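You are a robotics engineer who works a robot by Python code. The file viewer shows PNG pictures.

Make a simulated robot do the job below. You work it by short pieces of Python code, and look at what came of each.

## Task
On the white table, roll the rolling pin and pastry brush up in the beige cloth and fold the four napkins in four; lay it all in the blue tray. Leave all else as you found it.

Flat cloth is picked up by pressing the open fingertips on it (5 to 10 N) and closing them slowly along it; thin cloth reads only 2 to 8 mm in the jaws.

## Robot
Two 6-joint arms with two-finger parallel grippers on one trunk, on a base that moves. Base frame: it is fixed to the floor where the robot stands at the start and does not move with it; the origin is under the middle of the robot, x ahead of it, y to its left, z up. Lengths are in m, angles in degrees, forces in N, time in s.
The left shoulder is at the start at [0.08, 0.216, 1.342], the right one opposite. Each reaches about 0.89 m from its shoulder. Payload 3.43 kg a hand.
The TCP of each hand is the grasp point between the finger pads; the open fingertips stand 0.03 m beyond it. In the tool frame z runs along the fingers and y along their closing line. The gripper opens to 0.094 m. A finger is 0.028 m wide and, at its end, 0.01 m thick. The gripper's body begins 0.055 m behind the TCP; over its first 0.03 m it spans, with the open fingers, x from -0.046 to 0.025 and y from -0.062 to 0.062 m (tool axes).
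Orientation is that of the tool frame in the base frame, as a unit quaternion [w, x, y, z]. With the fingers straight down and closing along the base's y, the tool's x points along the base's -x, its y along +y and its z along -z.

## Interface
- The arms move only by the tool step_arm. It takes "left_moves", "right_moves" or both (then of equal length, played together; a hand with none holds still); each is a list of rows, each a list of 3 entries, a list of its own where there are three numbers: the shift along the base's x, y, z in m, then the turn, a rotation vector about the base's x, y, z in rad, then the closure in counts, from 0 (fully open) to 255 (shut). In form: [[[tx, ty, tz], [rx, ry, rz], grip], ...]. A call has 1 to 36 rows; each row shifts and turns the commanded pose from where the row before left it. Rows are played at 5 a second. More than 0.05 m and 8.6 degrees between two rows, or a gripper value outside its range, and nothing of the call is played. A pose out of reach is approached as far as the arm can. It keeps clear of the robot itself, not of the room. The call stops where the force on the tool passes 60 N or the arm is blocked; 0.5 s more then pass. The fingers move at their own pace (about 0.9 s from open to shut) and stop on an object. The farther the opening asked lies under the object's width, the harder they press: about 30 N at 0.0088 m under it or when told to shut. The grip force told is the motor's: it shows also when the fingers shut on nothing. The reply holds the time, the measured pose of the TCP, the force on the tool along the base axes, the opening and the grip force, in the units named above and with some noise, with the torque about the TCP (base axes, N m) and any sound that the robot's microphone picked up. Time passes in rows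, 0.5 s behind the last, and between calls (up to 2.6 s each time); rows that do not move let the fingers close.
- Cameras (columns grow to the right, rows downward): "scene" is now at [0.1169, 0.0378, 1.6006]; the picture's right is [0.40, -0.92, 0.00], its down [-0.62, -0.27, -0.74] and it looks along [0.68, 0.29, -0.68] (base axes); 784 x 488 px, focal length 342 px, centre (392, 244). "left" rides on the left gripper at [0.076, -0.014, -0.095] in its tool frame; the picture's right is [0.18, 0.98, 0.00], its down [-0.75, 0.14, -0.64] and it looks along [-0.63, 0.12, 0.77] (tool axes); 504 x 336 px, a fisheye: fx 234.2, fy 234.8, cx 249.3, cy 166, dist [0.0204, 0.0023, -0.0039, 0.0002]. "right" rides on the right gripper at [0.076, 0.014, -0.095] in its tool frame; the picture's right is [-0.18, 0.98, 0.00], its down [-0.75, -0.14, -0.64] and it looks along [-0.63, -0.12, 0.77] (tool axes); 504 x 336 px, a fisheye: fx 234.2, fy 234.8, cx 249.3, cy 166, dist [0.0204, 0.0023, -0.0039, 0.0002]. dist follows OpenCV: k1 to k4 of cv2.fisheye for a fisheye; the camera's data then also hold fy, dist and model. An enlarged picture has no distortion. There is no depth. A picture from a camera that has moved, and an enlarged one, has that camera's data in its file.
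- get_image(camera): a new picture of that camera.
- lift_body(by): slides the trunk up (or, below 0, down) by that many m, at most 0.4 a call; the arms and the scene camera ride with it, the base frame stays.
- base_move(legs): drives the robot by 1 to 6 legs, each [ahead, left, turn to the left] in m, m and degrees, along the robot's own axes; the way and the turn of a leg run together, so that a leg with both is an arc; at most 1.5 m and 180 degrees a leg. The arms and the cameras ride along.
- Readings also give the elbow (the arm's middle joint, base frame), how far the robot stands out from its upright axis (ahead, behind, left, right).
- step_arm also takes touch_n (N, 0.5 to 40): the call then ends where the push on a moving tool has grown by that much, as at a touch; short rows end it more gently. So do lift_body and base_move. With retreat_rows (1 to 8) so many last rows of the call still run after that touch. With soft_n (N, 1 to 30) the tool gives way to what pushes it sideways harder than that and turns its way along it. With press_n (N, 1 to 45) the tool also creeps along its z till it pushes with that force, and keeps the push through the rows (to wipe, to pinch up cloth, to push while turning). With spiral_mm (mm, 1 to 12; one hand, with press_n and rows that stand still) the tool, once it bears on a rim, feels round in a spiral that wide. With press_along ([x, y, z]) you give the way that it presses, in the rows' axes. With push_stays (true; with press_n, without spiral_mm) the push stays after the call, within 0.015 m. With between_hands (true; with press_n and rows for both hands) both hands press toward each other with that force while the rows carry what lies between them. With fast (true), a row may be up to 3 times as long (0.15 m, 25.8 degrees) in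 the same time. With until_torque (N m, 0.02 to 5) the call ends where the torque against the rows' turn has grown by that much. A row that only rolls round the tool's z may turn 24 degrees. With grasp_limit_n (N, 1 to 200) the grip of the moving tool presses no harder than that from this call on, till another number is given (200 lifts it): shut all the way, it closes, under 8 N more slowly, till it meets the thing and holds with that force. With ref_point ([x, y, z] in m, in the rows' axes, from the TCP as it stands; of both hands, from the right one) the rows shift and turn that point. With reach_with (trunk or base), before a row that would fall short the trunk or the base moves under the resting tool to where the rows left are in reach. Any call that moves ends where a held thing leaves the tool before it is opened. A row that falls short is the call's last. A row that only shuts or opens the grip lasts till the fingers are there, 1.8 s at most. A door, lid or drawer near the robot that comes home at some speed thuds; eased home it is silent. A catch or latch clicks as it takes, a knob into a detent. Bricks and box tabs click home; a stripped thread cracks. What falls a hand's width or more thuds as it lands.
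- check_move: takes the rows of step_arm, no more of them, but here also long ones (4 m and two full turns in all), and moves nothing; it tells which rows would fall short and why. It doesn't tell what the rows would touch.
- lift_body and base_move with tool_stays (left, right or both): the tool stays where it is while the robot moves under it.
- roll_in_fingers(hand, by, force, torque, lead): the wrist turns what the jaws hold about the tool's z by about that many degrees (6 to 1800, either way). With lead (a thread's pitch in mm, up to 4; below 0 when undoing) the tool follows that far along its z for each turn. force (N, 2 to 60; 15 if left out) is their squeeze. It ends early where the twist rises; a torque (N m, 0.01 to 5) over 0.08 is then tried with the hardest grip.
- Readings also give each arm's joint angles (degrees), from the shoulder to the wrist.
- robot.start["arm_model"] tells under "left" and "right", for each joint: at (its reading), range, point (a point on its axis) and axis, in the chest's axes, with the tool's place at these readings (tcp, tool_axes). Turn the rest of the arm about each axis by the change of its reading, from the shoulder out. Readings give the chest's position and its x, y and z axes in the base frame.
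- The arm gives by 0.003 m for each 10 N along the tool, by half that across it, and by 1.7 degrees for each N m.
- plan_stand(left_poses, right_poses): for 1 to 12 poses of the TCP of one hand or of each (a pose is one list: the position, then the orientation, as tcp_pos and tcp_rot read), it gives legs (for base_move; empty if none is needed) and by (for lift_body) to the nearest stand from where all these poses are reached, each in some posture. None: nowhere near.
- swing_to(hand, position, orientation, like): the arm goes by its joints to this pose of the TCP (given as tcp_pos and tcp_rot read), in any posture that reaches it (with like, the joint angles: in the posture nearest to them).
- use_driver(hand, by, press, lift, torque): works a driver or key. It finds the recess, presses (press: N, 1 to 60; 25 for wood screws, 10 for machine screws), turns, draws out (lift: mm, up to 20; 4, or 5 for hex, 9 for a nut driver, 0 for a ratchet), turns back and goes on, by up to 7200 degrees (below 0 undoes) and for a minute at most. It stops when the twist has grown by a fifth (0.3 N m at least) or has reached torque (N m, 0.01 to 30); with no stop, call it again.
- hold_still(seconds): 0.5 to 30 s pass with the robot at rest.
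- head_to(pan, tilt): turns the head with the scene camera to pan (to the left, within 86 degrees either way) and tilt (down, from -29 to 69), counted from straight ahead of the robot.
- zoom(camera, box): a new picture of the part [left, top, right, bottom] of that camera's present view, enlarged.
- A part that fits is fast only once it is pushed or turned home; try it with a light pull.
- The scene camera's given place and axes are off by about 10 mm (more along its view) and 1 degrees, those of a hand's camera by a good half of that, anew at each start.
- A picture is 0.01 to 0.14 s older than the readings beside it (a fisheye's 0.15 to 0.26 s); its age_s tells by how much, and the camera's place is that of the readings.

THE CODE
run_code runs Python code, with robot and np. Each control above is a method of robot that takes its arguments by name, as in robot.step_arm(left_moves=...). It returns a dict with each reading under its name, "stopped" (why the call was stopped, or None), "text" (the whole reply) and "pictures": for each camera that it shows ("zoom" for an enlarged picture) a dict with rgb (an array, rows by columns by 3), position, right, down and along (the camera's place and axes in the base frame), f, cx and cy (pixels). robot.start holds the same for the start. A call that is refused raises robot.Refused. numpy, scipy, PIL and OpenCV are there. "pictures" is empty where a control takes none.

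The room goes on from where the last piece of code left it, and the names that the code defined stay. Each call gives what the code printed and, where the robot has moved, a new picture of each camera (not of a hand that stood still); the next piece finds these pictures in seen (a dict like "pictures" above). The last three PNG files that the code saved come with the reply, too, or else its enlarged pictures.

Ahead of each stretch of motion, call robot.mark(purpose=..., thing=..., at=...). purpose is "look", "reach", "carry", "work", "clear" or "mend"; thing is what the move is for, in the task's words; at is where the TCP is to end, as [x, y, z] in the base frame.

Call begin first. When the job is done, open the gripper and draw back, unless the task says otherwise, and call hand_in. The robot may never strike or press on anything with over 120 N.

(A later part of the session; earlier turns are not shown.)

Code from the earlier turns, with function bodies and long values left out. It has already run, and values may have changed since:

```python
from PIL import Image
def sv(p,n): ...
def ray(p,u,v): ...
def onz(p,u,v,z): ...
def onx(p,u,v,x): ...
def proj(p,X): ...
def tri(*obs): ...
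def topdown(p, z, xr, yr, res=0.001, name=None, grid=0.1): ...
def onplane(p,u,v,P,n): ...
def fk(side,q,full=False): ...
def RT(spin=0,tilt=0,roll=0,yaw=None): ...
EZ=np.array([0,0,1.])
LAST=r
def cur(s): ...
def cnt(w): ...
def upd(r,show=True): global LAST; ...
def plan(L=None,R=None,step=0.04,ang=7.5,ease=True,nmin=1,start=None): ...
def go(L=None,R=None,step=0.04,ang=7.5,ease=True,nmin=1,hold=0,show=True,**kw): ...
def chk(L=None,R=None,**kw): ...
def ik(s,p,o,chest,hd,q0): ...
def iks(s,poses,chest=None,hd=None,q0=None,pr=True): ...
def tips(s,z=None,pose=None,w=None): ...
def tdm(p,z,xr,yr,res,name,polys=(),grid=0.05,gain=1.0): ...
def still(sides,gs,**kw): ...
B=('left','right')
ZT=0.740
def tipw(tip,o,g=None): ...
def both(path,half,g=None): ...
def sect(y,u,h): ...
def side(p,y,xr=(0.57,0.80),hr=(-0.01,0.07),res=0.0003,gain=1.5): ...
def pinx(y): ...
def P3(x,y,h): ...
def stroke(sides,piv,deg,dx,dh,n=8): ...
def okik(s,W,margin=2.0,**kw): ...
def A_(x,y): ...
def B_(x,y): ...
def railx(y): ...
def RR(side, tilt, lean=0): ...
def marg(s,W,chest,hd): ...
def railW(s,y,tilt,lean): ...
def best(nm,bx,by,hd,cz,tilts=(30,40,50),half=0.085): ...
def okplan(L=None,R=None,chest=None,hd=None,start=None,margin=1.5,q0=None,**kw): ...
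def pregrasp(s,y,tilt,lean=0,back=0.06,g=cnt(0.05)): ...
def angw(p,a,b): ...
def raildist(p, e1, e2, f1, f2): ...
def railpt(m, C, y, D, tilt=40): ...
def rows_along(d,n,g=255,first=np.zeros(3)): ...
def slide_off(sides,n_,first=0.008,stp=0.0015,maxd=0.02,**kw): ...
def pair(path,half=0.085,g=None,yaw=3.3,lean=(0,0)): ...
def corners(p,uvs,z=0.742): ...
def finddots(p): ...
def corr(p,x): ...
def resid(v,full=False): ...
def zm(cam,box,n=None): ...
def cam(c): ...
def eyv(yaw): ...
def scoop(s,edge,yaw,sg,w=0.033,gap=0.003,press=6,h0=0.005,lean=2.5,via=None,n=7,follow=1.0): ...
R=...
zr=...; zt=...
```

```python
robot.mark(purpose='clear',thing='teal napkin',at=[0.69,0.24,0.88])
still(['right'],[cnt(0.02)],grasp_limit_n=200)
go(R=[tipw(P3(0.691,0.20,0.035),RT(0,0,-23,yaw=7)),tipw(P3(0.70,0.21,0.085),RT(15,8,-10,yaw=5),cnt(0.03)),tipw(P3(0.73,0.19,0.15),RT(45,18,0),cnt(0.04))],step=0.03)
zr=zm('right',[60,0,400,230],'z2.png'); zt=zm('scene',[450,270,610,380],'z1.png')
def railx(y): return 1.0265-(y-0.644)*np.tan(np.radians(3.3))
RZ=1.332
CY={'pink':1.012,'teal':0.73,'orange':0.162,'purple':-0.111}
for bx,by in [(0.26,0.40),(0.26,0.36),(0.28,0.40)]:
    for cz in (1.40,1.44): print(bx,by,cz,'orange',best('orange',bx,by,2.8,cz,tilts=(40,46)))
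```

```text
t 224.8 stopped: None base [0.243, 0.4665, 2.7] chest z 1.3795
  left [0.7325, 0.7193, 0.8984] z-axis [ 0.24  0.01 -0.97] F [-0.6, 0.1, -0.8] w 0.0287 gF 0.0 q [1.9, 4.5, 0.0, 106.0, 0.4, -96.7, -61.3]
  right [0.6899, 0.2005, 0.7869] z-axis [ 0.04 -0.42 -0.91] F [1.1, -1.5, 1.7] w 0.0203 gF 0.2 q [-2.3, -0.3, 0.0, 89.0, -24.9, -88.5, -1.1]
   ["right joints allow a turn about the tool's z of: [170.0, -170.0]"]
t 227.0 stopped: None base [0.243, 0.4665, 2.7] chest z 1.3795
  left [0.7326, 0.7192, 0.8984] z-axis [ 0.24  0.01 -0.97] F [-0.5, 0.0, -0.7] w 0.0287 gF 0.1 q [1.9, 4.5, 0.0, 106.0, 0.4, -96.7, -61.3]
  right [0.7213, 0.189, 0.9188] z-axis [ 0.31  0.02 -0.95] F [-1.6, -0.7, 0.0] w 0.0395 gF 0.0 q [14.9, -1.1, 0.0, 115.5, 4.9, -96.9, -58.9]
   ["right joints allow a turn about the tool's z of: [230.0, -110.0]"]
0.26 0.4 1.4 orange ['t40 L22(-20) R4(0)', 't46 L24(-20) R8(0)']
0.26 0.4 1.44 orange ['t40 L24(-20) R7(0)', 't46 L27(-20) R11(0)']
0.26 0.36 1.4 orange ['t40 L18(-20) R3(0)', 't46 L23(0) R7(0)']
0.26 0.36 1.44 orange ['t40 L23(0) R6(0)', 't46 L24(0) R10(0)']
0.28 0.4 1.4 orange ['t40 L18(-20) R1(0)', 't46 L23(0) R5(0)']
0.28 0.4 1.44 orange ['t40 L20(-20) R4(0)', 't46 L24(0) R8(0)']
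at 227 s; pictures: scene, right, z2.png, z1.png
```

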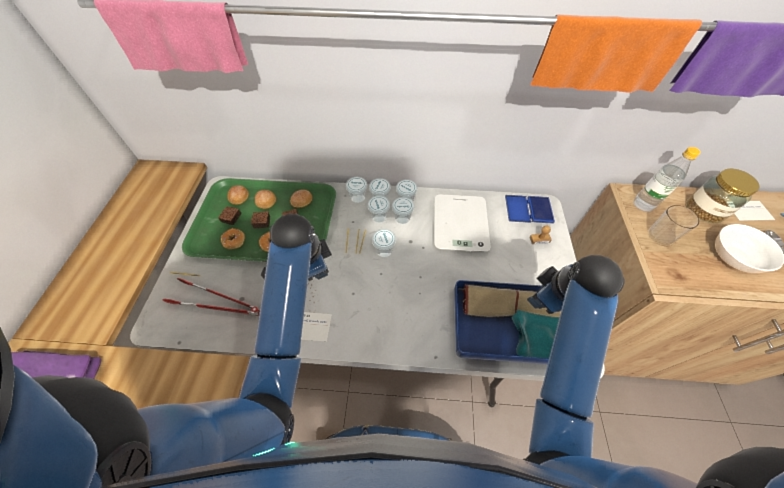

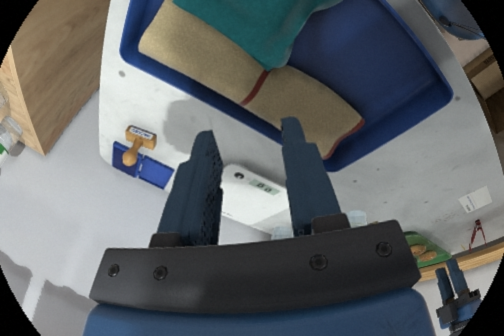

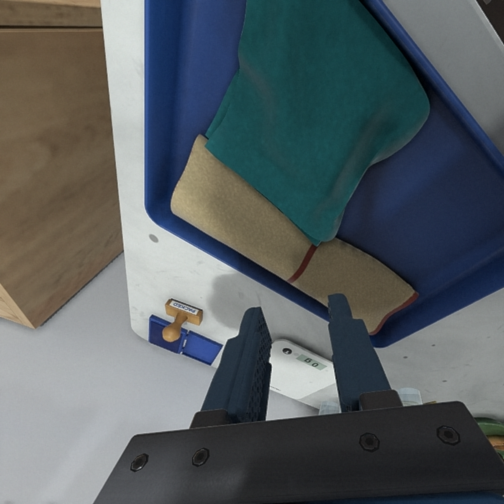

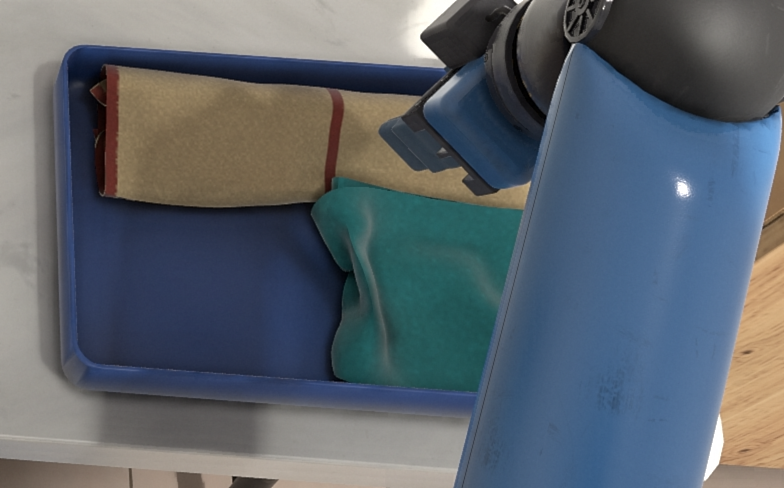

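```python
CY['orange']=0.163
robot.mark(purpose='reach',thing='orange napkin',at=[1.0,0.078,1.40])
upd(robot.base_move(legs=[[0.008,-0.10,0]]),False); upd(robot.lift_body(by=0.06))
g=cnt(0.045); TL=42
L=[([0.87,0.47,1.16],RR('left',35),g),([0.945,0.29,1.33],RR('left',46),g),pregrasp('left',0.248,TL,back=0.05,g=g)]
R=[([0.87,0.085,1.16],RR('right',40),g),([0.95,0.078,1.33],RR('right',48),g),pregrasp('right',0.078,TL,back=0.05,g=g)]
if okplan(L,R):
    go(L,R,step=0.045)
    zl6=zm('left',[165,0,325,130],'z1.png'); zr6=zm('right',[195,0,355,130],'z2.png')
```

```text
t 230.1 stopped: None base [0.2533, 0.3674, 2.9] chest z 1.4399
  left [0.7456, 0.6195, 0.9579] z-axis [ 0.24  0.01 -0.97] F [-0.2, 0.6, -0.8] w 0.0287 gF 0.1 q [1.9, 4.5, 0.0, 105.8, 0.4, -96.6, -61.3]
  right [0.7336, 0.0891, 0.9779] z-axis [ 0.31  0.02 -0.95] F [-0.1, -0.7, 1.1] w 0.0395 gF 0.0 q [14.9, -1.2, 0.0, 115.4, 4.8, -96.7, -58.8]
   left rows 17 min margin 13.4 at row 10 [0.897 0.405 1.223] [ -26.   36.  102.  -16. -102.  -72.] max joint step 14
   right rows 17 min margin 8.2 at row 16 [0.992 0.076 1.378] [  13.   57.   93.    9. -107.  -97.] max joint step 9
t 233.8 stopped: None base [0.2533, 0.3675, 2.9] chest z 1.4398
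  left [0.9958, 0.2446, 1.3923] z-axis [ 0.67  0.04 -0.74] F [-0.5, -0.2, -3.4] w 0.0437 gF 0.1 q [-35.9, 76.3, 0.0, 49.2, -23.4, -89.7, -61.1]
  right [1.0056, 0.0748, 1.3923] z-axis [ 0.67  0.04 -0.74] F [0.0, -2.1, -0.2] w 0.0455 gF 0.1 q [12.5, 60.6, 0.0, 87.5, 9.4, -106.6, -97.0]
   ["left joints allow a turn about the tool's z of: [110.0, -230.0]", "right joints allow a turn about the tool's z of: [270.0, -70.0]"]
at 234 s; pictures: scene, right, left, z1.png, z2.png
```

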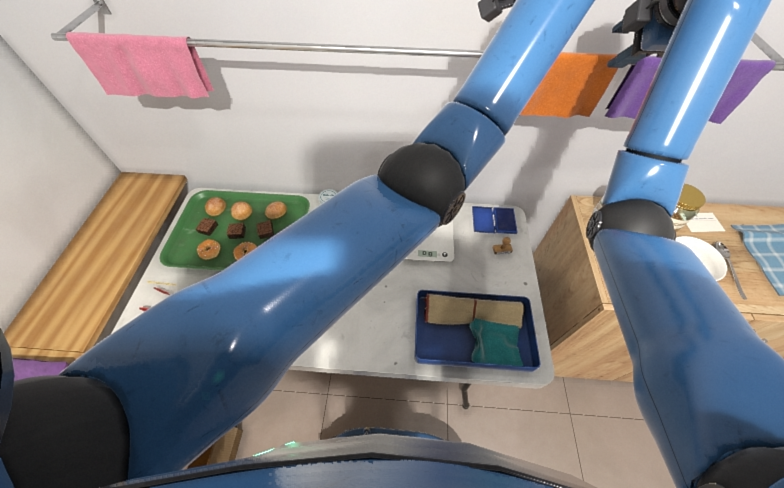

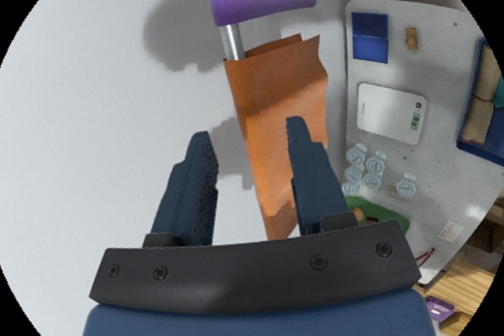

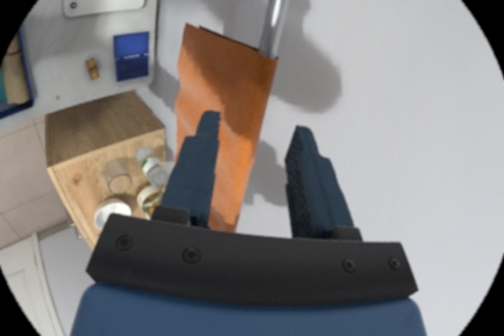

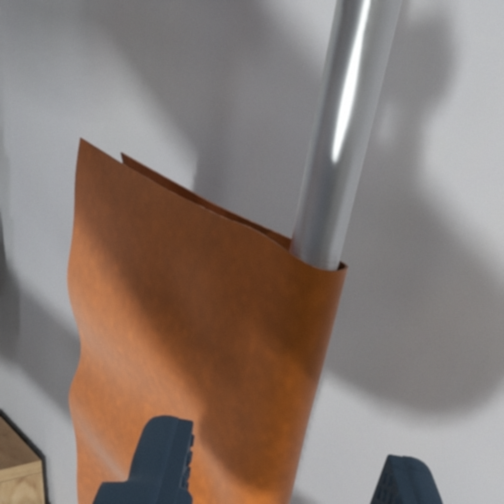

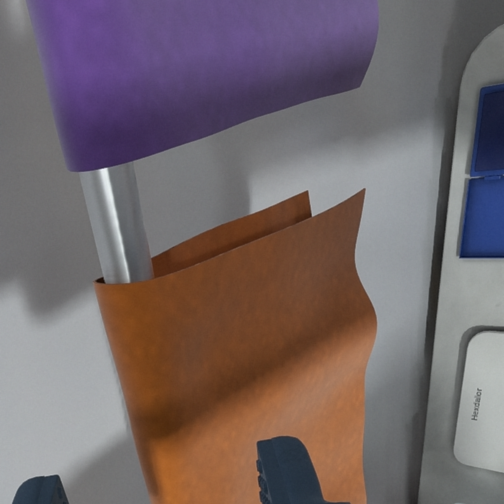

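```python
RAX=eyv(3.3)
def railfix(p,mid,edge,y):
    a=onz(p,*mid,RZ); e=onz(p,*edge,RZ+0.006); return a+RAX*(y-a[1])/RAX[1],e[1]
cl,yl_=railfix(zl6,(320,240),(316,267),0.248); cr,yr_=railfix(zr6,(125,262),(128,283),0.078)
print(cl,yl_,cr,yr_,railx(0.248),railx(0.078))
def straddle(cl,cr,yl_,yr_,TL,lean=(0,0),depth=0.008,half=0.087):
    ym=(yl_+yr_)/2; n_=RT(0,TL,yaw=3.3).apply([0,0,1]); g=cnt(0.04)
    a=cl+RAX*(ym+half-cl[1])/RAX[1]; b=cr+RAX*(ym-half-cr[1])/RAX[1]
    L=[tipw(a-0.018*n_,RR('left',TL,lean[0]),g),tipw(a+depth*n_,RR('left',TL,lean[0]),g)]
    R=[tipw(b-0.018*n_,RR('right',TL,lean[1]),g),tipw(b+depth*n_,RR('right',TL,lean[1]),g)]
    assert okplan(L,R,step=0.015)
    go(L,R,step=0.015,hold=2); p0={s:cur(s)[0] for s in B}
    still(B,[255,255,255],grasp_limit_n=15)
    e_=RT(0,TL,yaw=3.3).apply([-1,0,0])
    for s in B: print(s,'shift across',round((cur(s)[0]-p0[s])@e_,4),'force across',round(np.array(LAST[s+'_ft_force'])@e_,1))
    return n_,ym
NN,YM=straddle(cl,cr,yl_,yr_,TL)
```

```text
[1.0547 0.248  1.332 ] 0.2848052693474569 [1.063 0.078 1.332] 0.0356099759780284 1.0493332163359652 1.0591353546620108
   left rows 6 min margin 15.9 at row 6 [1.04  0.246 1.348] [-34.  84.  24. -23. -73. -56.] max joint step 6
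   right rows 6 min margin 9.5 at row 1 [1.01  0.074 1.388] [  13.   61.   87.    9. -106.  -97.] max joint step 2
t 236.4 stopped: None base [0.2533, 0.3674, 2.9] chest z 1.4398
  left [1.0405, 0.2459, 1.3481] z-axis [ 0.67  0.04 -0.74] F [-1.3, 1.4, -1.2] w 0.0409 gF 0.1 q [-33.7, 83.6, 0.0, 24.7, -23.2, -73.0, -55.9]
  right [1.0488, 0.0724, 1.3484] z-axis [ 0.67  0.04 -0.74] F [-0.1, -3.2, -0.6] w 0.0395 gF 0.0 q [11.8, 60.4, 0.0, 77.0, 8.0, -96.1, -98.4]
   ["left joints allow a turn about the tool's z of: [120.0, -220.0]", "right joints allow a turn about the tool's z of: [270.0, -70.0]"]
t 238.3 stopped: None base [0.2533, 0.3674, 2.9] chest z 1.4398
  left [1.0393, 0.2457, 1.3482] z-axis [ 0.66  0.04 -0.75] F [-4.7, 1.6, -1.2] w 0.0161 gF 15.0 q [-33.7, 84.2, 0.0, 23.6, -22.9, -73.0, -55.8]
  right [1.0492, 0.072, 1.3489] z-axis [ 0.67  0.04 -0.74] F [2.3, -2.4, 0.8] w 0.0161 gF 14.8 q [11.9, 60.4, 0.0, 77.0, 8.1, -95.8, -98.6]
   ["left joints allow a turn about the tool's z of: [120.0, -220.0]", "right joints allow a turn about the tool's z of: [270.0, -70.0]"]
left shift across -0.0008 force across -4.2
right shift across 0.0006 force across 2.1
at 239 s; pictures: scene, right, left
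```

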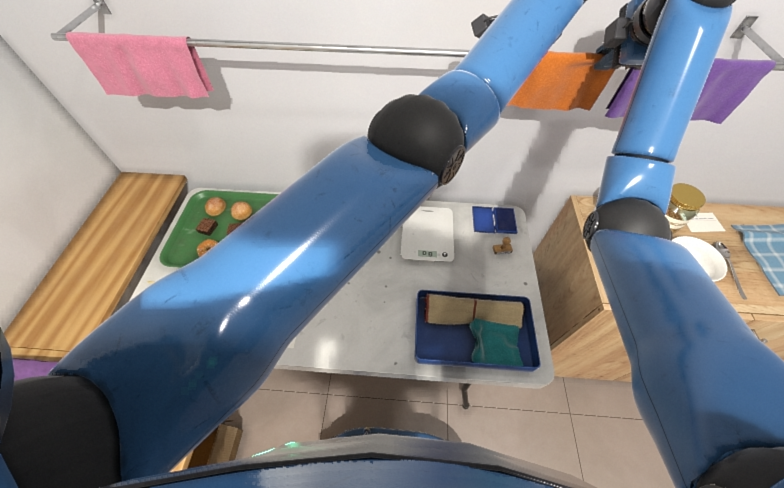

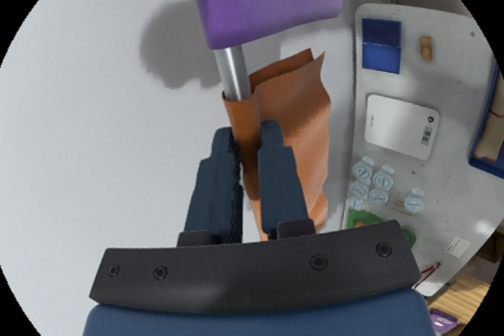

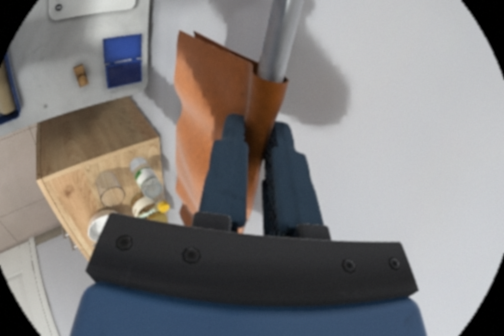

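```python
def slide_off(sides,n_,first=0.009,stp=0.0015,maxd=0.02,fix=None,**kw):
    done={s:0.0 for s in sides}; act=list(sides); d=first
    while act:
        nr_=max(2,int(round(d/0.0015)))
        r=robot.step_arm(**{s+'_moves':rows_along(-d*n_,nr_,first=(fix[s] if fix and done[s]==0 else np.zeros(3))) for s in act},**kw); upd(r,False)
        for s in act: done[s]+=d
        print([(s,round(done[s],4),r[s+'_gripper_width'],r[s+'_grasp_force'],round(float(np.array(r[s+'_ft_force'])@n_),1)) for s in act],r['stopped'])
        act=[s for s in act if r[s+'_gripper_width']>0.006 and done[s]<maxd]; d=stp
E_=RT(0,TL,yaw=3.3).apply([-1,0,0])
robot.mark(purpose='carry',thing='orange napkin',at=[0.765,0.62,0.92])
slide_off(B,NN,fix={'left':-0.001*E_,'right':0.0005*E_},grasp_limit_n=20)
zl7=zm('left',[170,0,350,160],'z1.png'); zr7=zm('right',[160,0,340,160],'z2.png')
```

```text
[('left', 0.009, 0.0, 6.6, -2.3), ('right', 0.009, 0.0, 15.7, -1.6)] stopped in row 6 (left hand): the held thing left the tool; the commanded pose is now the measured one
at 242 s; pictures: scene, right, left, z1.png, z2.png
```

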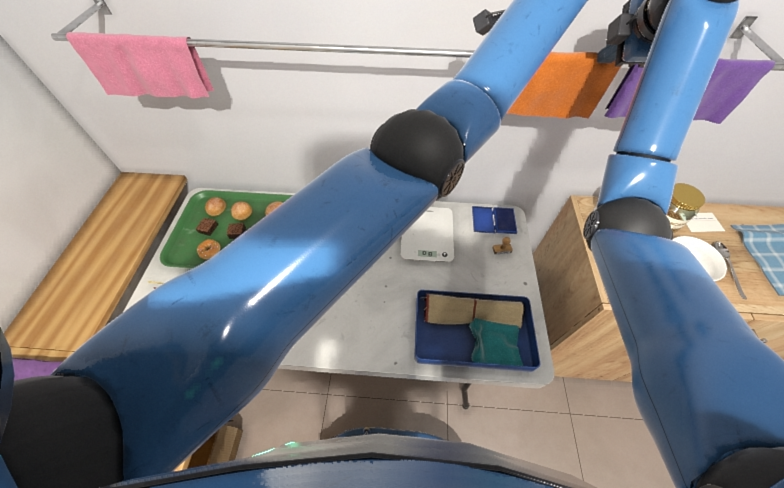

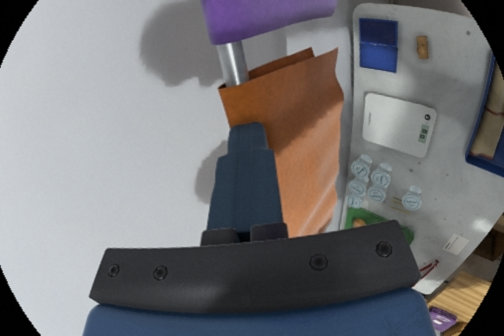

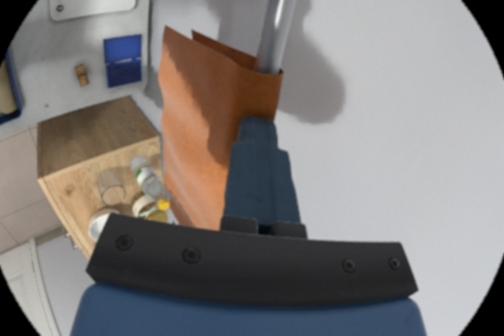

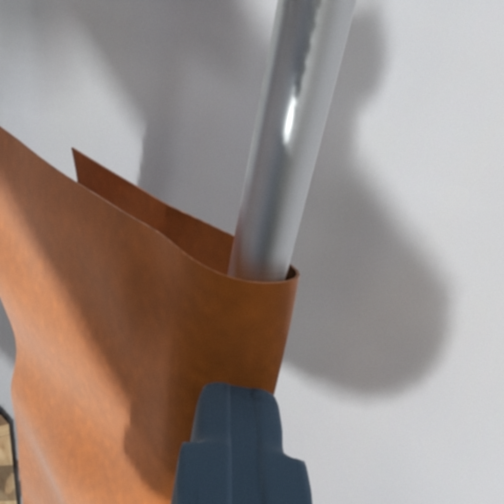

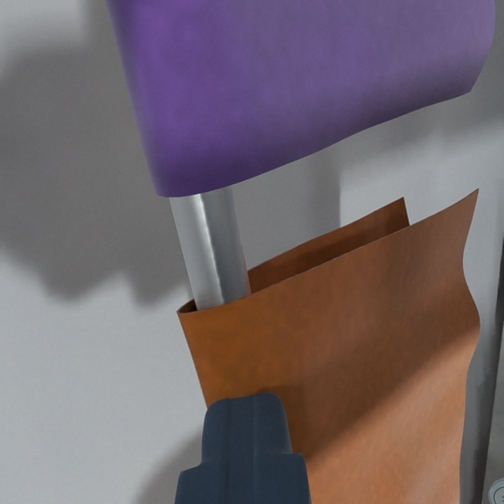

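```python
upd(LAST)
for s,z,e in (('left',zl7,((277,0),(229,272),(355,0),(289,275))),('right',zr7,((169,197),(198,306),(231,190),(250,293)))):
    n2,a2=raildist(z,*e); 
    # width from single cuts
    p,o=cur(s)
    def halfang(u,v):
        ws=[]
        for q in (u,v):
            d=ray(z,*q)[1]; d=d-RAX*(d@RAX); ws.append(d/np.linalg.norm(d))
        m=ws[0]+ws[1]; return np.arccos(ws[0]@ws[1])/2,m/np.linalg.norm(m)
    for u,v in ((e[0],e[2]),(e[1],e[3])):
        a,m=halfang(u,v); c=np.array(z['position'])+m*0.007/np.sin(a); c=c+RAX*(p[1]-c[1])/RAX[1]
        print(s,c,o.inv().apply(c-p))
```

```text
t 241.2 stopped: stopped in row 6 (left hand): the held thing left the tool; the commanded pose is now the measured one base [0.2533, 0.3674, 2.9] chest z 1.4399
  left [1.0316, 0.2448, 1.3579] z-axis [ 0.67  0.04 -0.74] F [-3.2, 0.0, 0.2] w 0.0 gF 6.6 q [-34.2, 81.8, 0.0, 30.2, -23.1, -76.9, -57.3]
  right [1.0414, 0.0719, 1.3573] z-axis [ 0.67  0.03 -0.74] F [-1.0, -1.1, 1.2] w 0.0 gF 15.7 q [11.9, 60.6, 0.0, 78.5, 8.1, -97.8, -98.5]
   ["left joints allow a turn about the tool's z of: [110.0, -230.0]", "right joints allow a turn about the tool's z of: [270.0, -70.0]", 'stopped in row 6 (left hand): the held thing left the tool; the commanded pose is now the measured one']
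left [1.0572 0.2448 1.3292] [-0.0016 -0.0001  0.0384]
left [1.0547 0.2448 1.3323] [-0.0014  0.0001  0.0344]
right [1.0699 0.0719 1.3261] [ 0.0015 -0.0003  0.0422]
right [1.0724 0.0719 1.3234] [ 0.0016 -0.0005  0.0459]
at 242 s; pictures: none, as the robot has not moved
```

```python
robot.mark(purpose='mend',thing='orange napkin',at=[1.045,0.245,1.343])
pl,ol=cur('left');pr_,or_=cur('right')
g=cnt(0.036)
go(L=[(pl-0.002*NN,None,g)],R=[(pr_-0.002*NN,None,g)],hold=1,grasp_limit_n=200,show=False)
tl_=np.array([1.0393,0.2457,1.3482])-0.0005*E_+0.0075*NN; tr_=np.array([1.0492,0.072,1.3489])+0.009*NN
go(L=[(tl_,RR('left',TL))],R=[(tr_,RR('right',TL))],step=0.008,hold=1); p0={s:cur(s)[0] for s in B}
still(B,[255,255,255],grasp_limit_n=15)
for s in B: print(s,'shift across',round((cur(s)[0]-p0[s])@E_,4),'force across',round(np.array(LAST[s+'_ft_force'])@E_,1))
```

```text
t 245.5 stopped: None base [0.2533, 0.3674, 2.9] chest z 1.4398
  left [1.0436, 0.2462, 1.3414] z-axis [ 0.67  0.04 -0.74] F [-0.6, 0.5, -0.9] w 0.036 gF 0.0 q [-33.6, 85.5, 0.0, 19.4, -23.7, -70.1, -54.8]
  right [1.0555, 0.0723, 1.3416] z-axis [ 0.67  0.03 -0.75] F [-0.9, -2.6, -0.1] w 0.036 gF 0.1 q [11.7, 60.5, 0.0, 75.1, 7.9, -94.3, -98.8]
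   ["left joints allow a turn about the tool's z of: [120.0, -220.0]", "right joints allow a turn about the tool's z of: [270.0, -70.0]"]
t 247.6 stopped: None base [0.2533, 0.3674, 2.9] chest z 1.4398
  left [1.0441, 0.2461, 1.3419] z-axis [ 0.67  0.04 -0.74] F [1.7, -0.6, 0.8] w 0.0164 gF 14.1 q [-33.6, 85.4, 0.0, 19.7, -23.8, -70.1, -54.4]
  right [1.0555, 0.0721, 1.3415] z-axis [ 0.67  0.04 -0.74] F [-1.2, -2.5, 1.5] w 0.0164 gF 13.3 q [11.8, 60.3, 0.0, 75.3, 8.2, -94.2, -98.9]
   ["left joints allow a turn about the tool's z of: [120.0, -220.0]", "right joints allow a turn about the tool's z of: [270.0, -70.0]"]
left shift across 0.0007 force across 1.8
right shift across -0.0001 force across 0.0
at 248 s; pictures: scene, right, left
```

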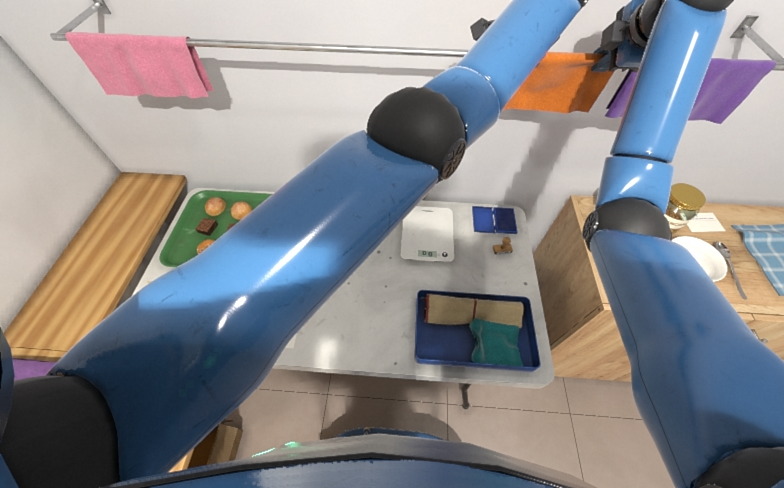

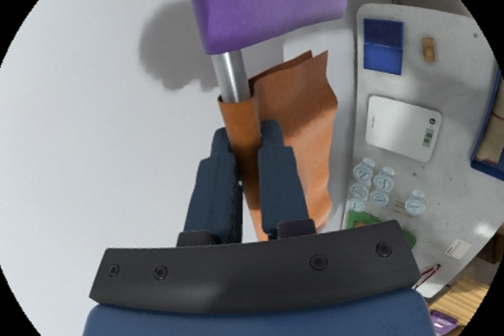

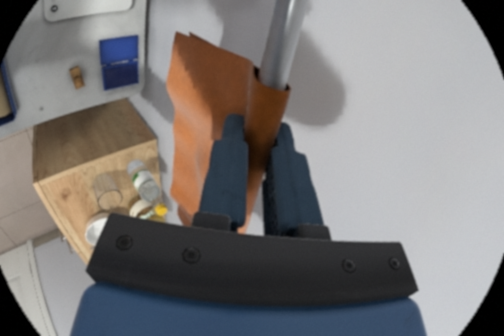

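```python
robot.mark(purpose='carry',thing='orange napkin',at=[0.765,0.62,0.92])
slide_off(B,NN,first=0.010,maxd=0.024,grasp_limit_n=25)
upd(LAST)
zl7=zm('left',[170,0,350,160],'z1.png'); zr7=zm('right',[160,0,340,160],'z2.png')
```

```text
[('left', 0.01, 0.0157, 26.8, 5.7), ('right', 0.01, 0.0157, 27.1, 6.3)] None
[('left', 0.0115, 0.0157, 27.6, 9.2), ('right', 0.0115, 0.0157, 28.2, 8.0)] None
[('left', 0.013, 0.0157, 27.3, 10.4), ('right', 0.013, 0.0157, 27.6, 8.4)] None
[('left', 0.0145, 0.0157, 27.4, 10.1), ('right', 0.0145, 0.0157, 27.2, 7.2)] None
[('left', 0.016, 0.0157, 27.0, 11.1), ('right', 0.016, 0.0157, 27.0, 7.2)] None
[('left', 0.0175, 0.0157, 27.2, 10.5), ('right', 0.0175, 0.0157, 27.9, 6.8)] None
[('left', 0.019, 0.0157, 27.3, 10.9), ('right', 0.019, 0.0157, 27.4, 6.9)] None
[('left', 0.0205, 0.0154, 27.4, 7.3), ('right', 0.0205, 0.0157, 27.7, 7.1)] None
[('left', 0.022, 0.0098, 20.7, 0.9), ('right', 0.022, 0.0095, 21.2, -1.0)] None
[('left', 0.0235, 0.0098, 20.0, 1.1), ('right', 0.0235, 0.0095, 20.7, -0.3)] None
[('left', 0.025, 0.0098, 20.2, 3.1), ('right', 0.025, 0.0095, 20.8, -1.4)] None
t 259.5 stopped: None base [0.2533, 0.3674, 2.9] chest z 1.4398
  left [1.0269, 0.2454, 1.3612] z-axis [ 0.67  0.04 -0.75] F [1.6, -0.2, -2.8] w 0.0098 gF 20.2 q [-34.3, 79.7, 0.0, 35.7, -22.6, -79.8, -58.5]
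  right [1.0386, 0.0716, 1.3619] z-axis [ 0.66  0.04 -0.75] F [-1.3, -2.3, 0.6] w 0.0095 gF 20.8 q [12.1, 60.7, 0.0, 79.4, 8.4, -99.0, -98.5]
   ["left joints allow a turn about the tool's z of: [110.0, -230.0]", "right joints allow a turn about the tool's z of: [270.0, -70.0]"]
at 260 s; pictures: scene, right, left, z1.png, z2.png
```

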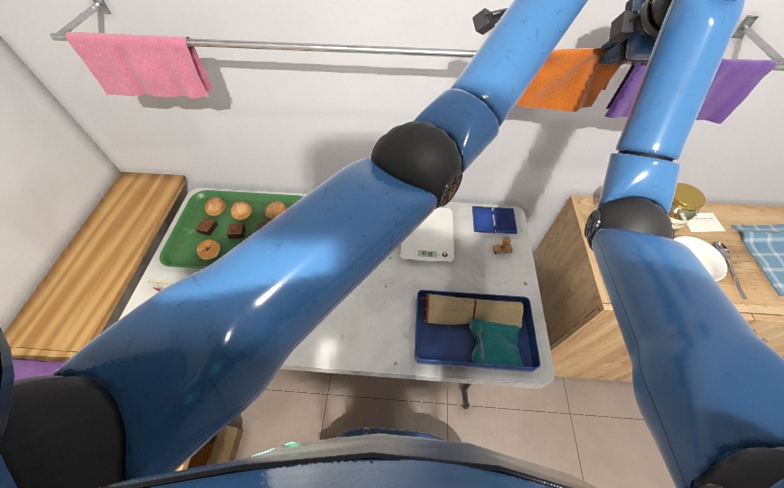

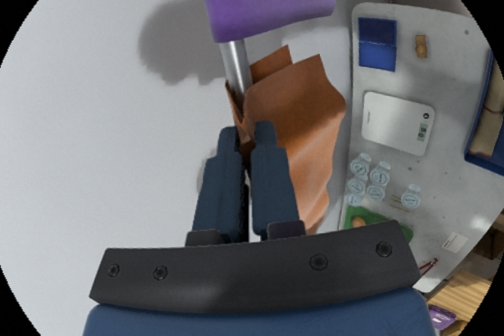

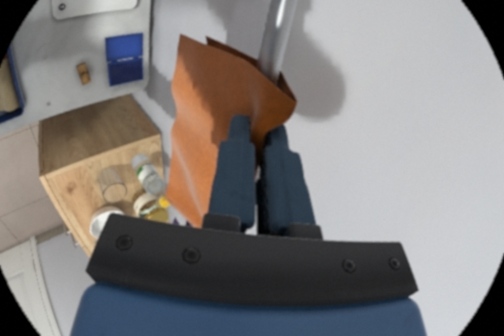

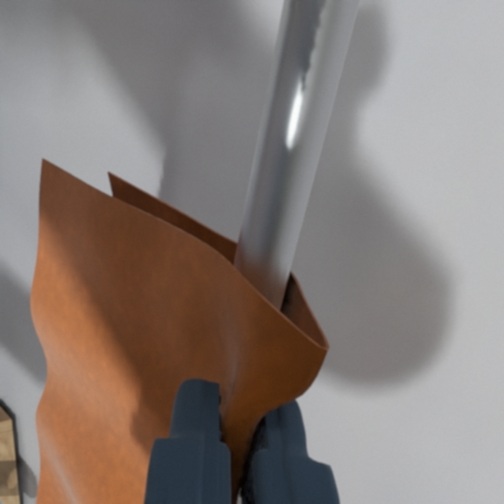

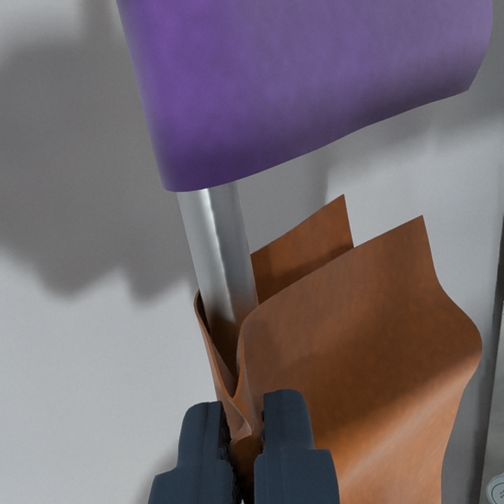

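```python
tipc=np.mean([cur(s)[0]+cur(s)[1].apply([0,0,0.03]) for s in B],0); half=np.linalg.norm(cur('left')[0]-cur('right')[0])/2; print(tipc,half)
path=[(1.02,tipc[1]-0.002,1.372,46),(0.94,0.17,1.368,57),(0.895,0.25,1.26,55),(0.835,0.43,1.07,43),(0.79,0.53,0.90,32)]
L,R=pair(path,half=half)
if okplan(L,R,step=0.035):
    go(L,R,step=0.035)
    zl=zm('left',[100,0,420,240],'z2.png'); zr=zm('right',[120,0,440,240],'z3.png'); zs=zm('scene',[270,220,430,340],'z1.png')
```

```text
[1.0527 0.1596 1.3392] 0.08709738802053711
   left rows 23 min margin 18.9 at row 6 [0.889 0.277 1.357] [-42.  49.  96. -34. -96. -67.] max joint step 16
   right rows 23 min margin 8.8 at row 5 [0.911 0.087 1.378] [  14.   43.  120.   13. -106.  -94.] max joint step 12
t 265.5 stopped: None base [0.2533, 0.3674, 2.9] chest z 1.4398
  left [0.7687, 0.616, 0.9255] z-axis [ 0.54  0.03 -0.84] F [1.1, -0.4, -0.5] w 0.0098 gF 20.0 q [1.1, -3.0, 0.0, 103.7, 0.3, -68.1, -90.5]
  right [0.7779, 0.4421, 0.925] z-axis [ 0.53  0.03 -0.84] F [0.0, -1.8, 0.5] w 0.0095 gF 20.6 q [-38.0, 11.6, 0.0, 86.1, -20.1, -72.0, -50.5]
   ["left joints allow a turn about the tool's z of: [80.0, -260.0]", "right joints allow a turn about the tool's z of: [220.0, -120.0]"]
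at 266 s; pictures: scene, right, left, z2.png, z3.png, z1.png
```

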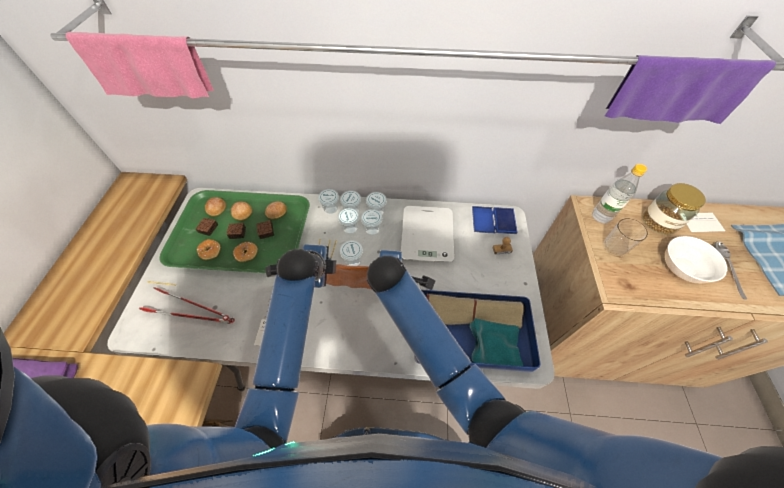

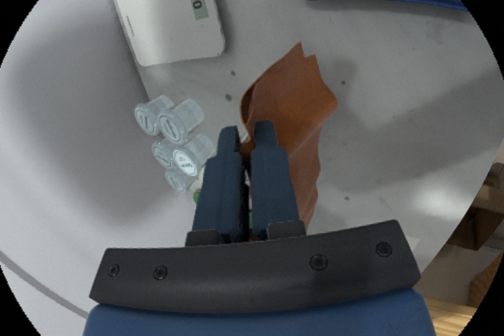

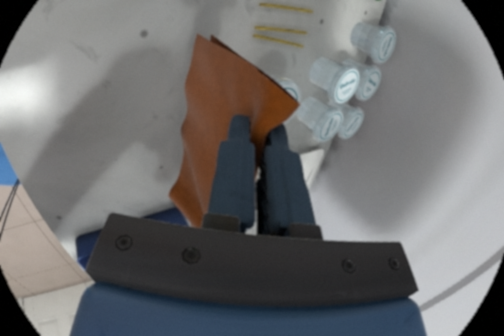

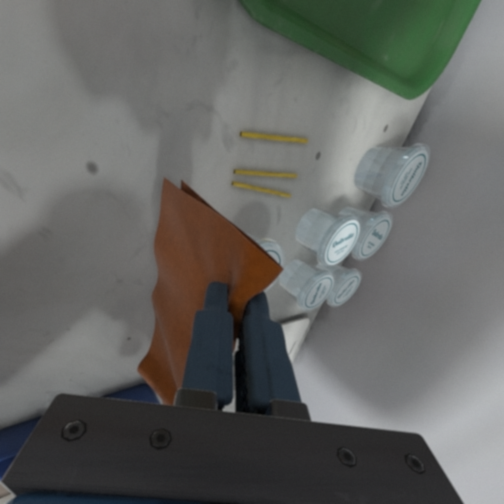

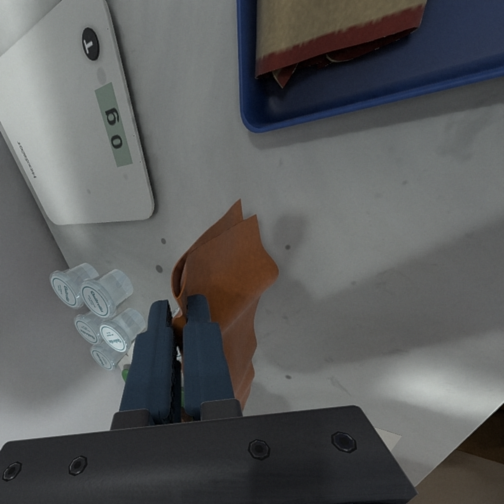

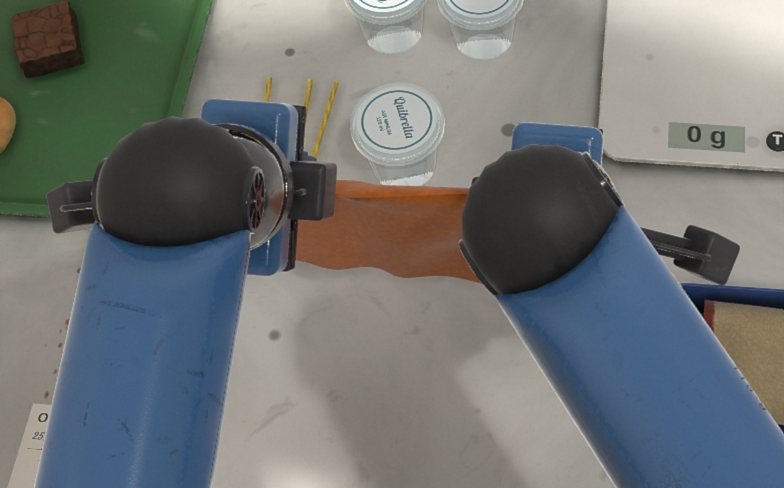

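```python
def laydown(yc,half,name,xe=0.672):
    def Y(x): return yc+(x-0.70)*np.tan(np.radians(3.3))
    path=[(x,Y(x),ZT+h,t) for x,h,t in [(0.792,0.116,32),(0.765,0.099,33),(0.735,0.07,35),(0.70,0.037,38),(xe,0.016,40)]]
    L,R=pair(path,half=half)
    robot.mark(purpose='work',thing=name+': lay it on the table folded in half',at=list(L[-1][0]))
    assert okplan(L,R,step=0.02)
    go(L,R,step=0.02,show=False)
    robot.mark(purpose='clear',thing=name,at=[0.62,yc+0.085,0.82])
    still(B,[cnt(0.018)],grasp_limit_n=200)
    L,R=pair([(xe-0.024,Y(xe-0.024),ZT+0.021,40),(xe-0.035,Y(xe-0.035),ZT+0.055,32)],half=half,g=cnt(0.02))
    go(L,R,step=0.015)
laydown(0.528,half,'orange napkin')
zl=zm('left',[100,0,420,240],'z2.png'); zr=zm('right',[120,0,440,240],'z3.png'); zs=zm('scene',[270,260,430,380])
tdm(zs,0.742,(0.60,0.82),(0.36,0.70),0.0004,'z1.png',gain=1.2,grid=0.02);
```

```text
left rows 12 min margin 45.7 at row 1 [0.77  0.617 0.914] [  1.  -3. 101.   0. -66. -91.] max joint step 4
   right rows 12 min margin 44.9 at row 1 [0.78  0.443 0.914] [-38.  12.  84. -20. -70. -50.] max joint step 5
t 269.6 stopped: None base [0.2533, 0.3674, 2.9] chest z 1.4398
  left [0.6485, 0.612, 0.7791] z-axis [ 0.64  0.04 -0.77] F [0.3, -0.2, -1.4] w 0.0178 gF 0.1 q [2.4, -19.5, 0.0, 88.4, 2.2, -29.3, -93.2]
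  right [0.6579, 0.4384, 0.7797] z-axis [ 0.64  0.04 -0.76] F [1.2, -0.4, 0.8] w 0.0185 gF 0.0 q [-53.6, 1.1, 0.0, 69.2, -41.1, -51.6, -15.9]
   ["left joints allow a turn about the tool's z of: [80.0, -260.0]", "right joints allow a turn about the tool's z of: [180.0, -150.0]"]
t 271.4 stopped: None base [0.2533, 0.3674, 2.9] chest z 1.4398
  left [0.6155, 0.61, 0.8205] z-axis [ 0.53  0.03 -0.85] F [0.2, 0.7, -1.7] w 0.0206 gF 0.0 q [2.6, -24.7, 0.0, 103.0, 1.5, -46.5, -93.2]
  right [0.6265, 0.436, 0.8201] z-axis [ 0.52  0.03 -0.85] F [-0.3, -0.6, 0.9] w 0.0185 gF 0.0 q [-54.5, -3.3, 0.0, 85.2, -27.8, -64.9, -27.8]
   ["left joints allow a turn about the tool's z of: [80.0, -260.0]", "right joints allow a turn about the tool's z of: [200.0, -140.0]"]
at 271 s; pictures: scene, right, left, z2.png, z3.png, z1.png
```

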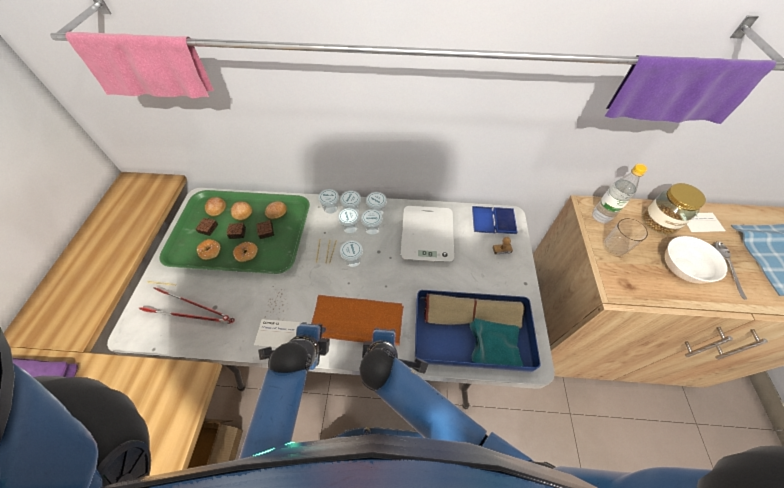

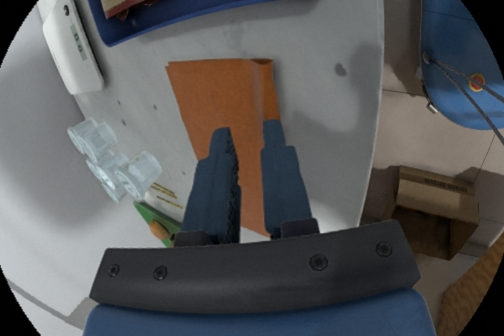

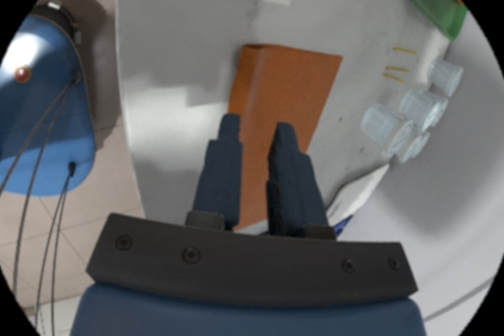

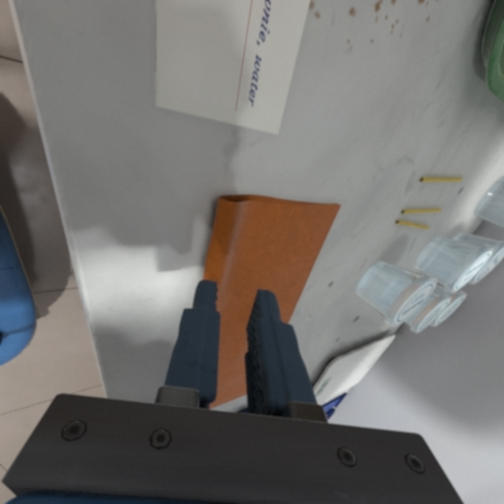

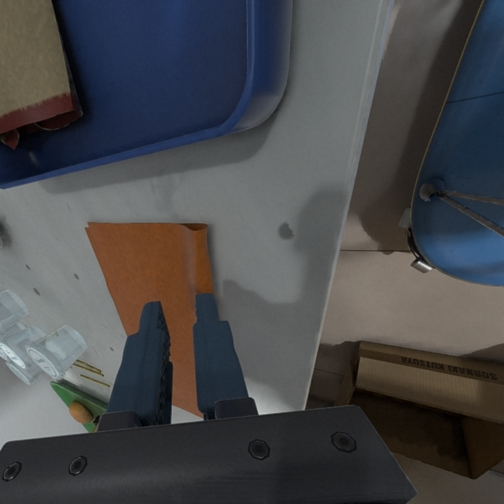

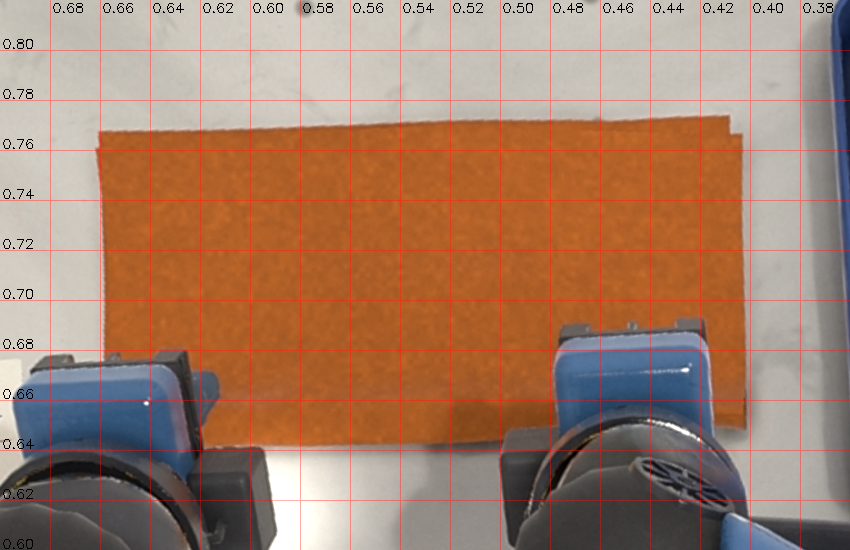

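```python
def tofold(edge,yaw,name,drop=0.06,w=0.028):
    g=cnt(w+0.001); c=np.r_[edge[:2],ZT]+eyv(yaw)*(0.003-w/2)
    L=[tipw(P3(0.665,c[1]-0.01,0.03+drop),RT(-45,15),g),tipw(c+EZ*(0.035+drop),RT(0,0,-2.5,yaw=yaw),g)]
    R=[tipw(P3(0.65,0.35,0.07+drop),RT(50,22),g),tipw(P3(0.69,0.235,0.11+drop),RT(0,12),g)]
    robot.mark(purpose='reach',thing=name+': its left end',at=[c[0],c[1],0.771])
    assert okplan(L,R)
    go(L,R,show=False)
    if drop: upd(robot.lift_body(by=-drop))
tofold([0.704,0.6585],1.3,'orange napkin')
zl=zm('left',[100,0,420,240]); zs=zm('scene',[270,260,430,380])
a=tdm(zl,0.742,(0.60,0.82),(0.50,0.72),0.0004,'z1.png',tips('left'),gain=1.3,grid=0.02)
b=tdm(zs,0.742,(0.60,0.82),(0.38,0.72),0.0004,'z1.png',tips('left'),gain=1.2,grid=0.02)
Image.fromarray(np.hstack([a,b])).save('z1.png')
```

```text
left rows 15 min margin 20.2 at row 15 [0.704 0.649 0.865] [  8.   5.  89.   2. -95.  -9.] max joint step 7
   right rows 15 min margin 18.6 at row 15 [0.684 0.235 0.939] [-12.  -7. 115.  -2. -96.  11.] max joint step 4
t 276.3 stopped: None base [0.2533, 0.3674, 2.9] chest z 1.3801
  left [0.7046, 0.6491, 0.8058] z-axis [ 0.   -0.05 -1.  ] F [-0.6, -0.4, 0.4] w 0.0287 gF 0.1 q [7.9, 5.1, 0.0, 89.5, 2.6, -94.8, -9.2]
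  right [0.684, 0.2346, 0.8799] z-axis [ 0.21  0.01 -0.98] F [-0.1, -1.0, 1.4] w 0.0276 gF 0.1 q [-11.8, -6.7, 0.0, 115.0, -2.6, -96.5, 10.8]
at 276 s; pictures: scene, right, left, z1.png
```

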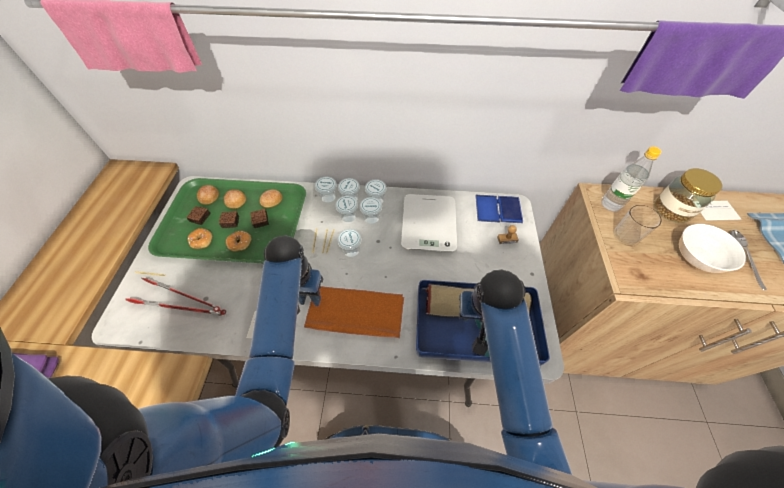

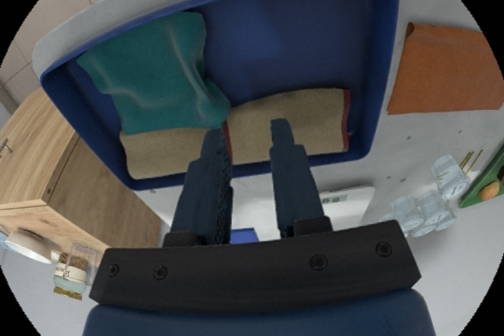

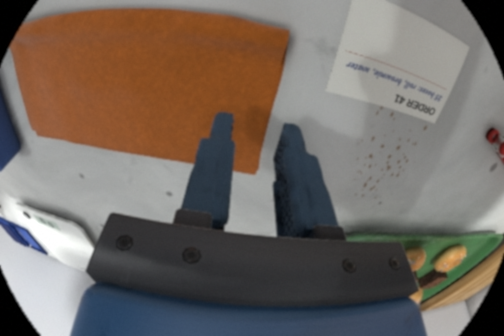

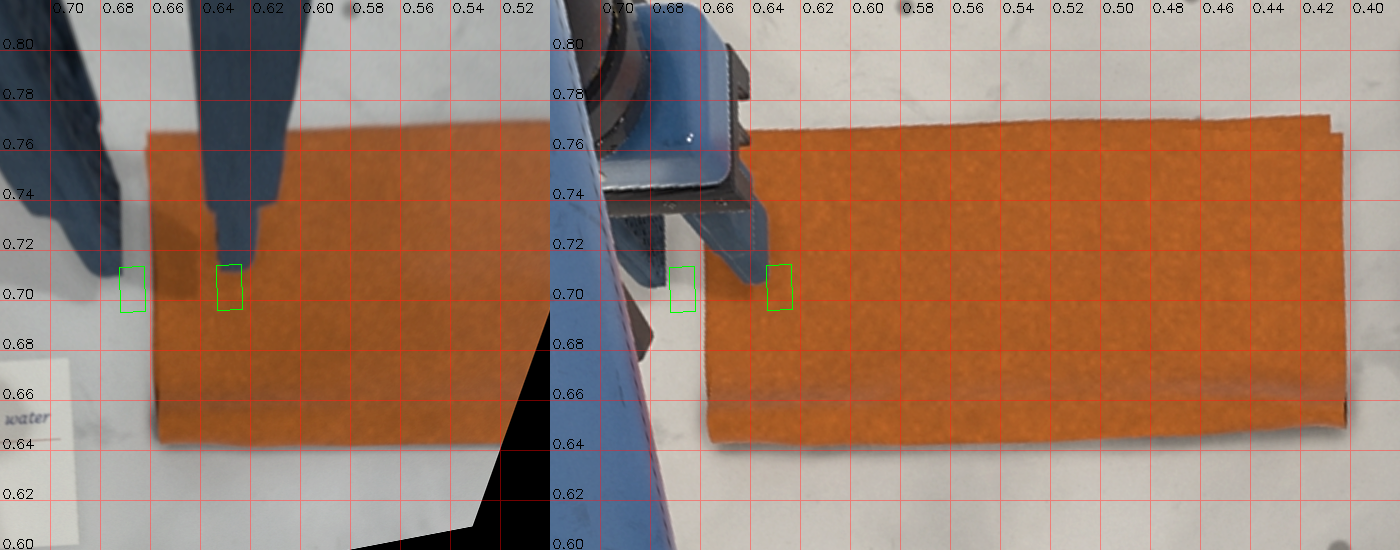

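```python
scoop('left',[0.708,0.659],1.3,+1,w=0.028,h0=0.0035)
zl=zm('left',[150,0,400,230],'z2.png')
robot.mark(purpose='work',thing='orange napkin: fold it in four',at=[0.712,0.43,0.785])
go(L=[tipw(P3(0.7085,0.631,0.025),RT(0,0,0,yaw=1.3)),tipw(P3(0.709,0.616,0.052),RT(0,0,3,yaw=1.3))],step=0.015)
zl=zm('left',[100,0,400,230],'z1.png'); zr=zm('right',[370,0,504,134],'z3.png')
```

```text
t 278.9 stopped: None base [0.2533, 0.3674, 2.9] chest z 1.3802
  left [0.7081, 0.6496, 0.7705] z-axis [-0.   -0.04 -1.  ] F [-1.9, -0.5, 6.4] w 0.0287 gF 0.1 q [7.7, 6.5, 0.0, 81.3, 2.2, -88.3, -9.2]
  right [0.6834, 0.2343, 0.8796] z-axis [ 0.21  0.01 -0.98] F [-0.3, -0.8, 1.5] w 0.0276 gF 0.1 q [-11.8, -6.7, 0.0, 114.9, -2.6, -96.5, 10.8]
   ["left joints allow a turn about the tool's z of: [160.0, -180.0]"]
t 280.7 stopped: None base [0.2533, 0.3674, 2.9] chest z 1.3801
  left [0.7087, 0.6384, 0.771] z-axis [ 0.   -0.04 -1.  ] F [0.6, 1.8, 6.9] w 0.0024 gF 14.0 q [6.1, 6.1, 0.0, 82.0, 2.3, -88.2, -7.5]
  right [0.6831, 0.2345, 0.8795] z-axis [ 0.21  0.01 -0.98] F [-0.2, -0.8, 1.2] w 0.0276 gF 0.1 q [-11.8, -6.7, 0.0, 114.9, -2.6, -96.5, 10.8]
   ["left joints allow a turn about the tool's z of: [160.0, -180.0]"]
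t 282.1 stopped: None base [0.2533, 0.3674, 2.9] chest z 1.3801
  left [0.7082, 0.613, 0.8192] z-axis [-0.01  0.06 -1.  ] F [-0.4, 0.8, -1.1] w 0.0024 gF 12.9 q [-0.5, 5.0, 0.0, 92.0, -3.2, -97.2, -1.3]
  right [0.6836, 0.2345, 0.8794] z-axis [ 0.21  0.01 -0.98] F [-0.2, -1.3, 1.5] w 0.0276 gF 0.0 q [-11.8, -6.7, 0.0, 114.9, -2.6, -96.5, 10.8]
   ["left joints allow a turn about the tool's z of: [170.0, -170.0]"]
at 282 s; pictures: scene, left, z2.png, z1.png, z3.png
```

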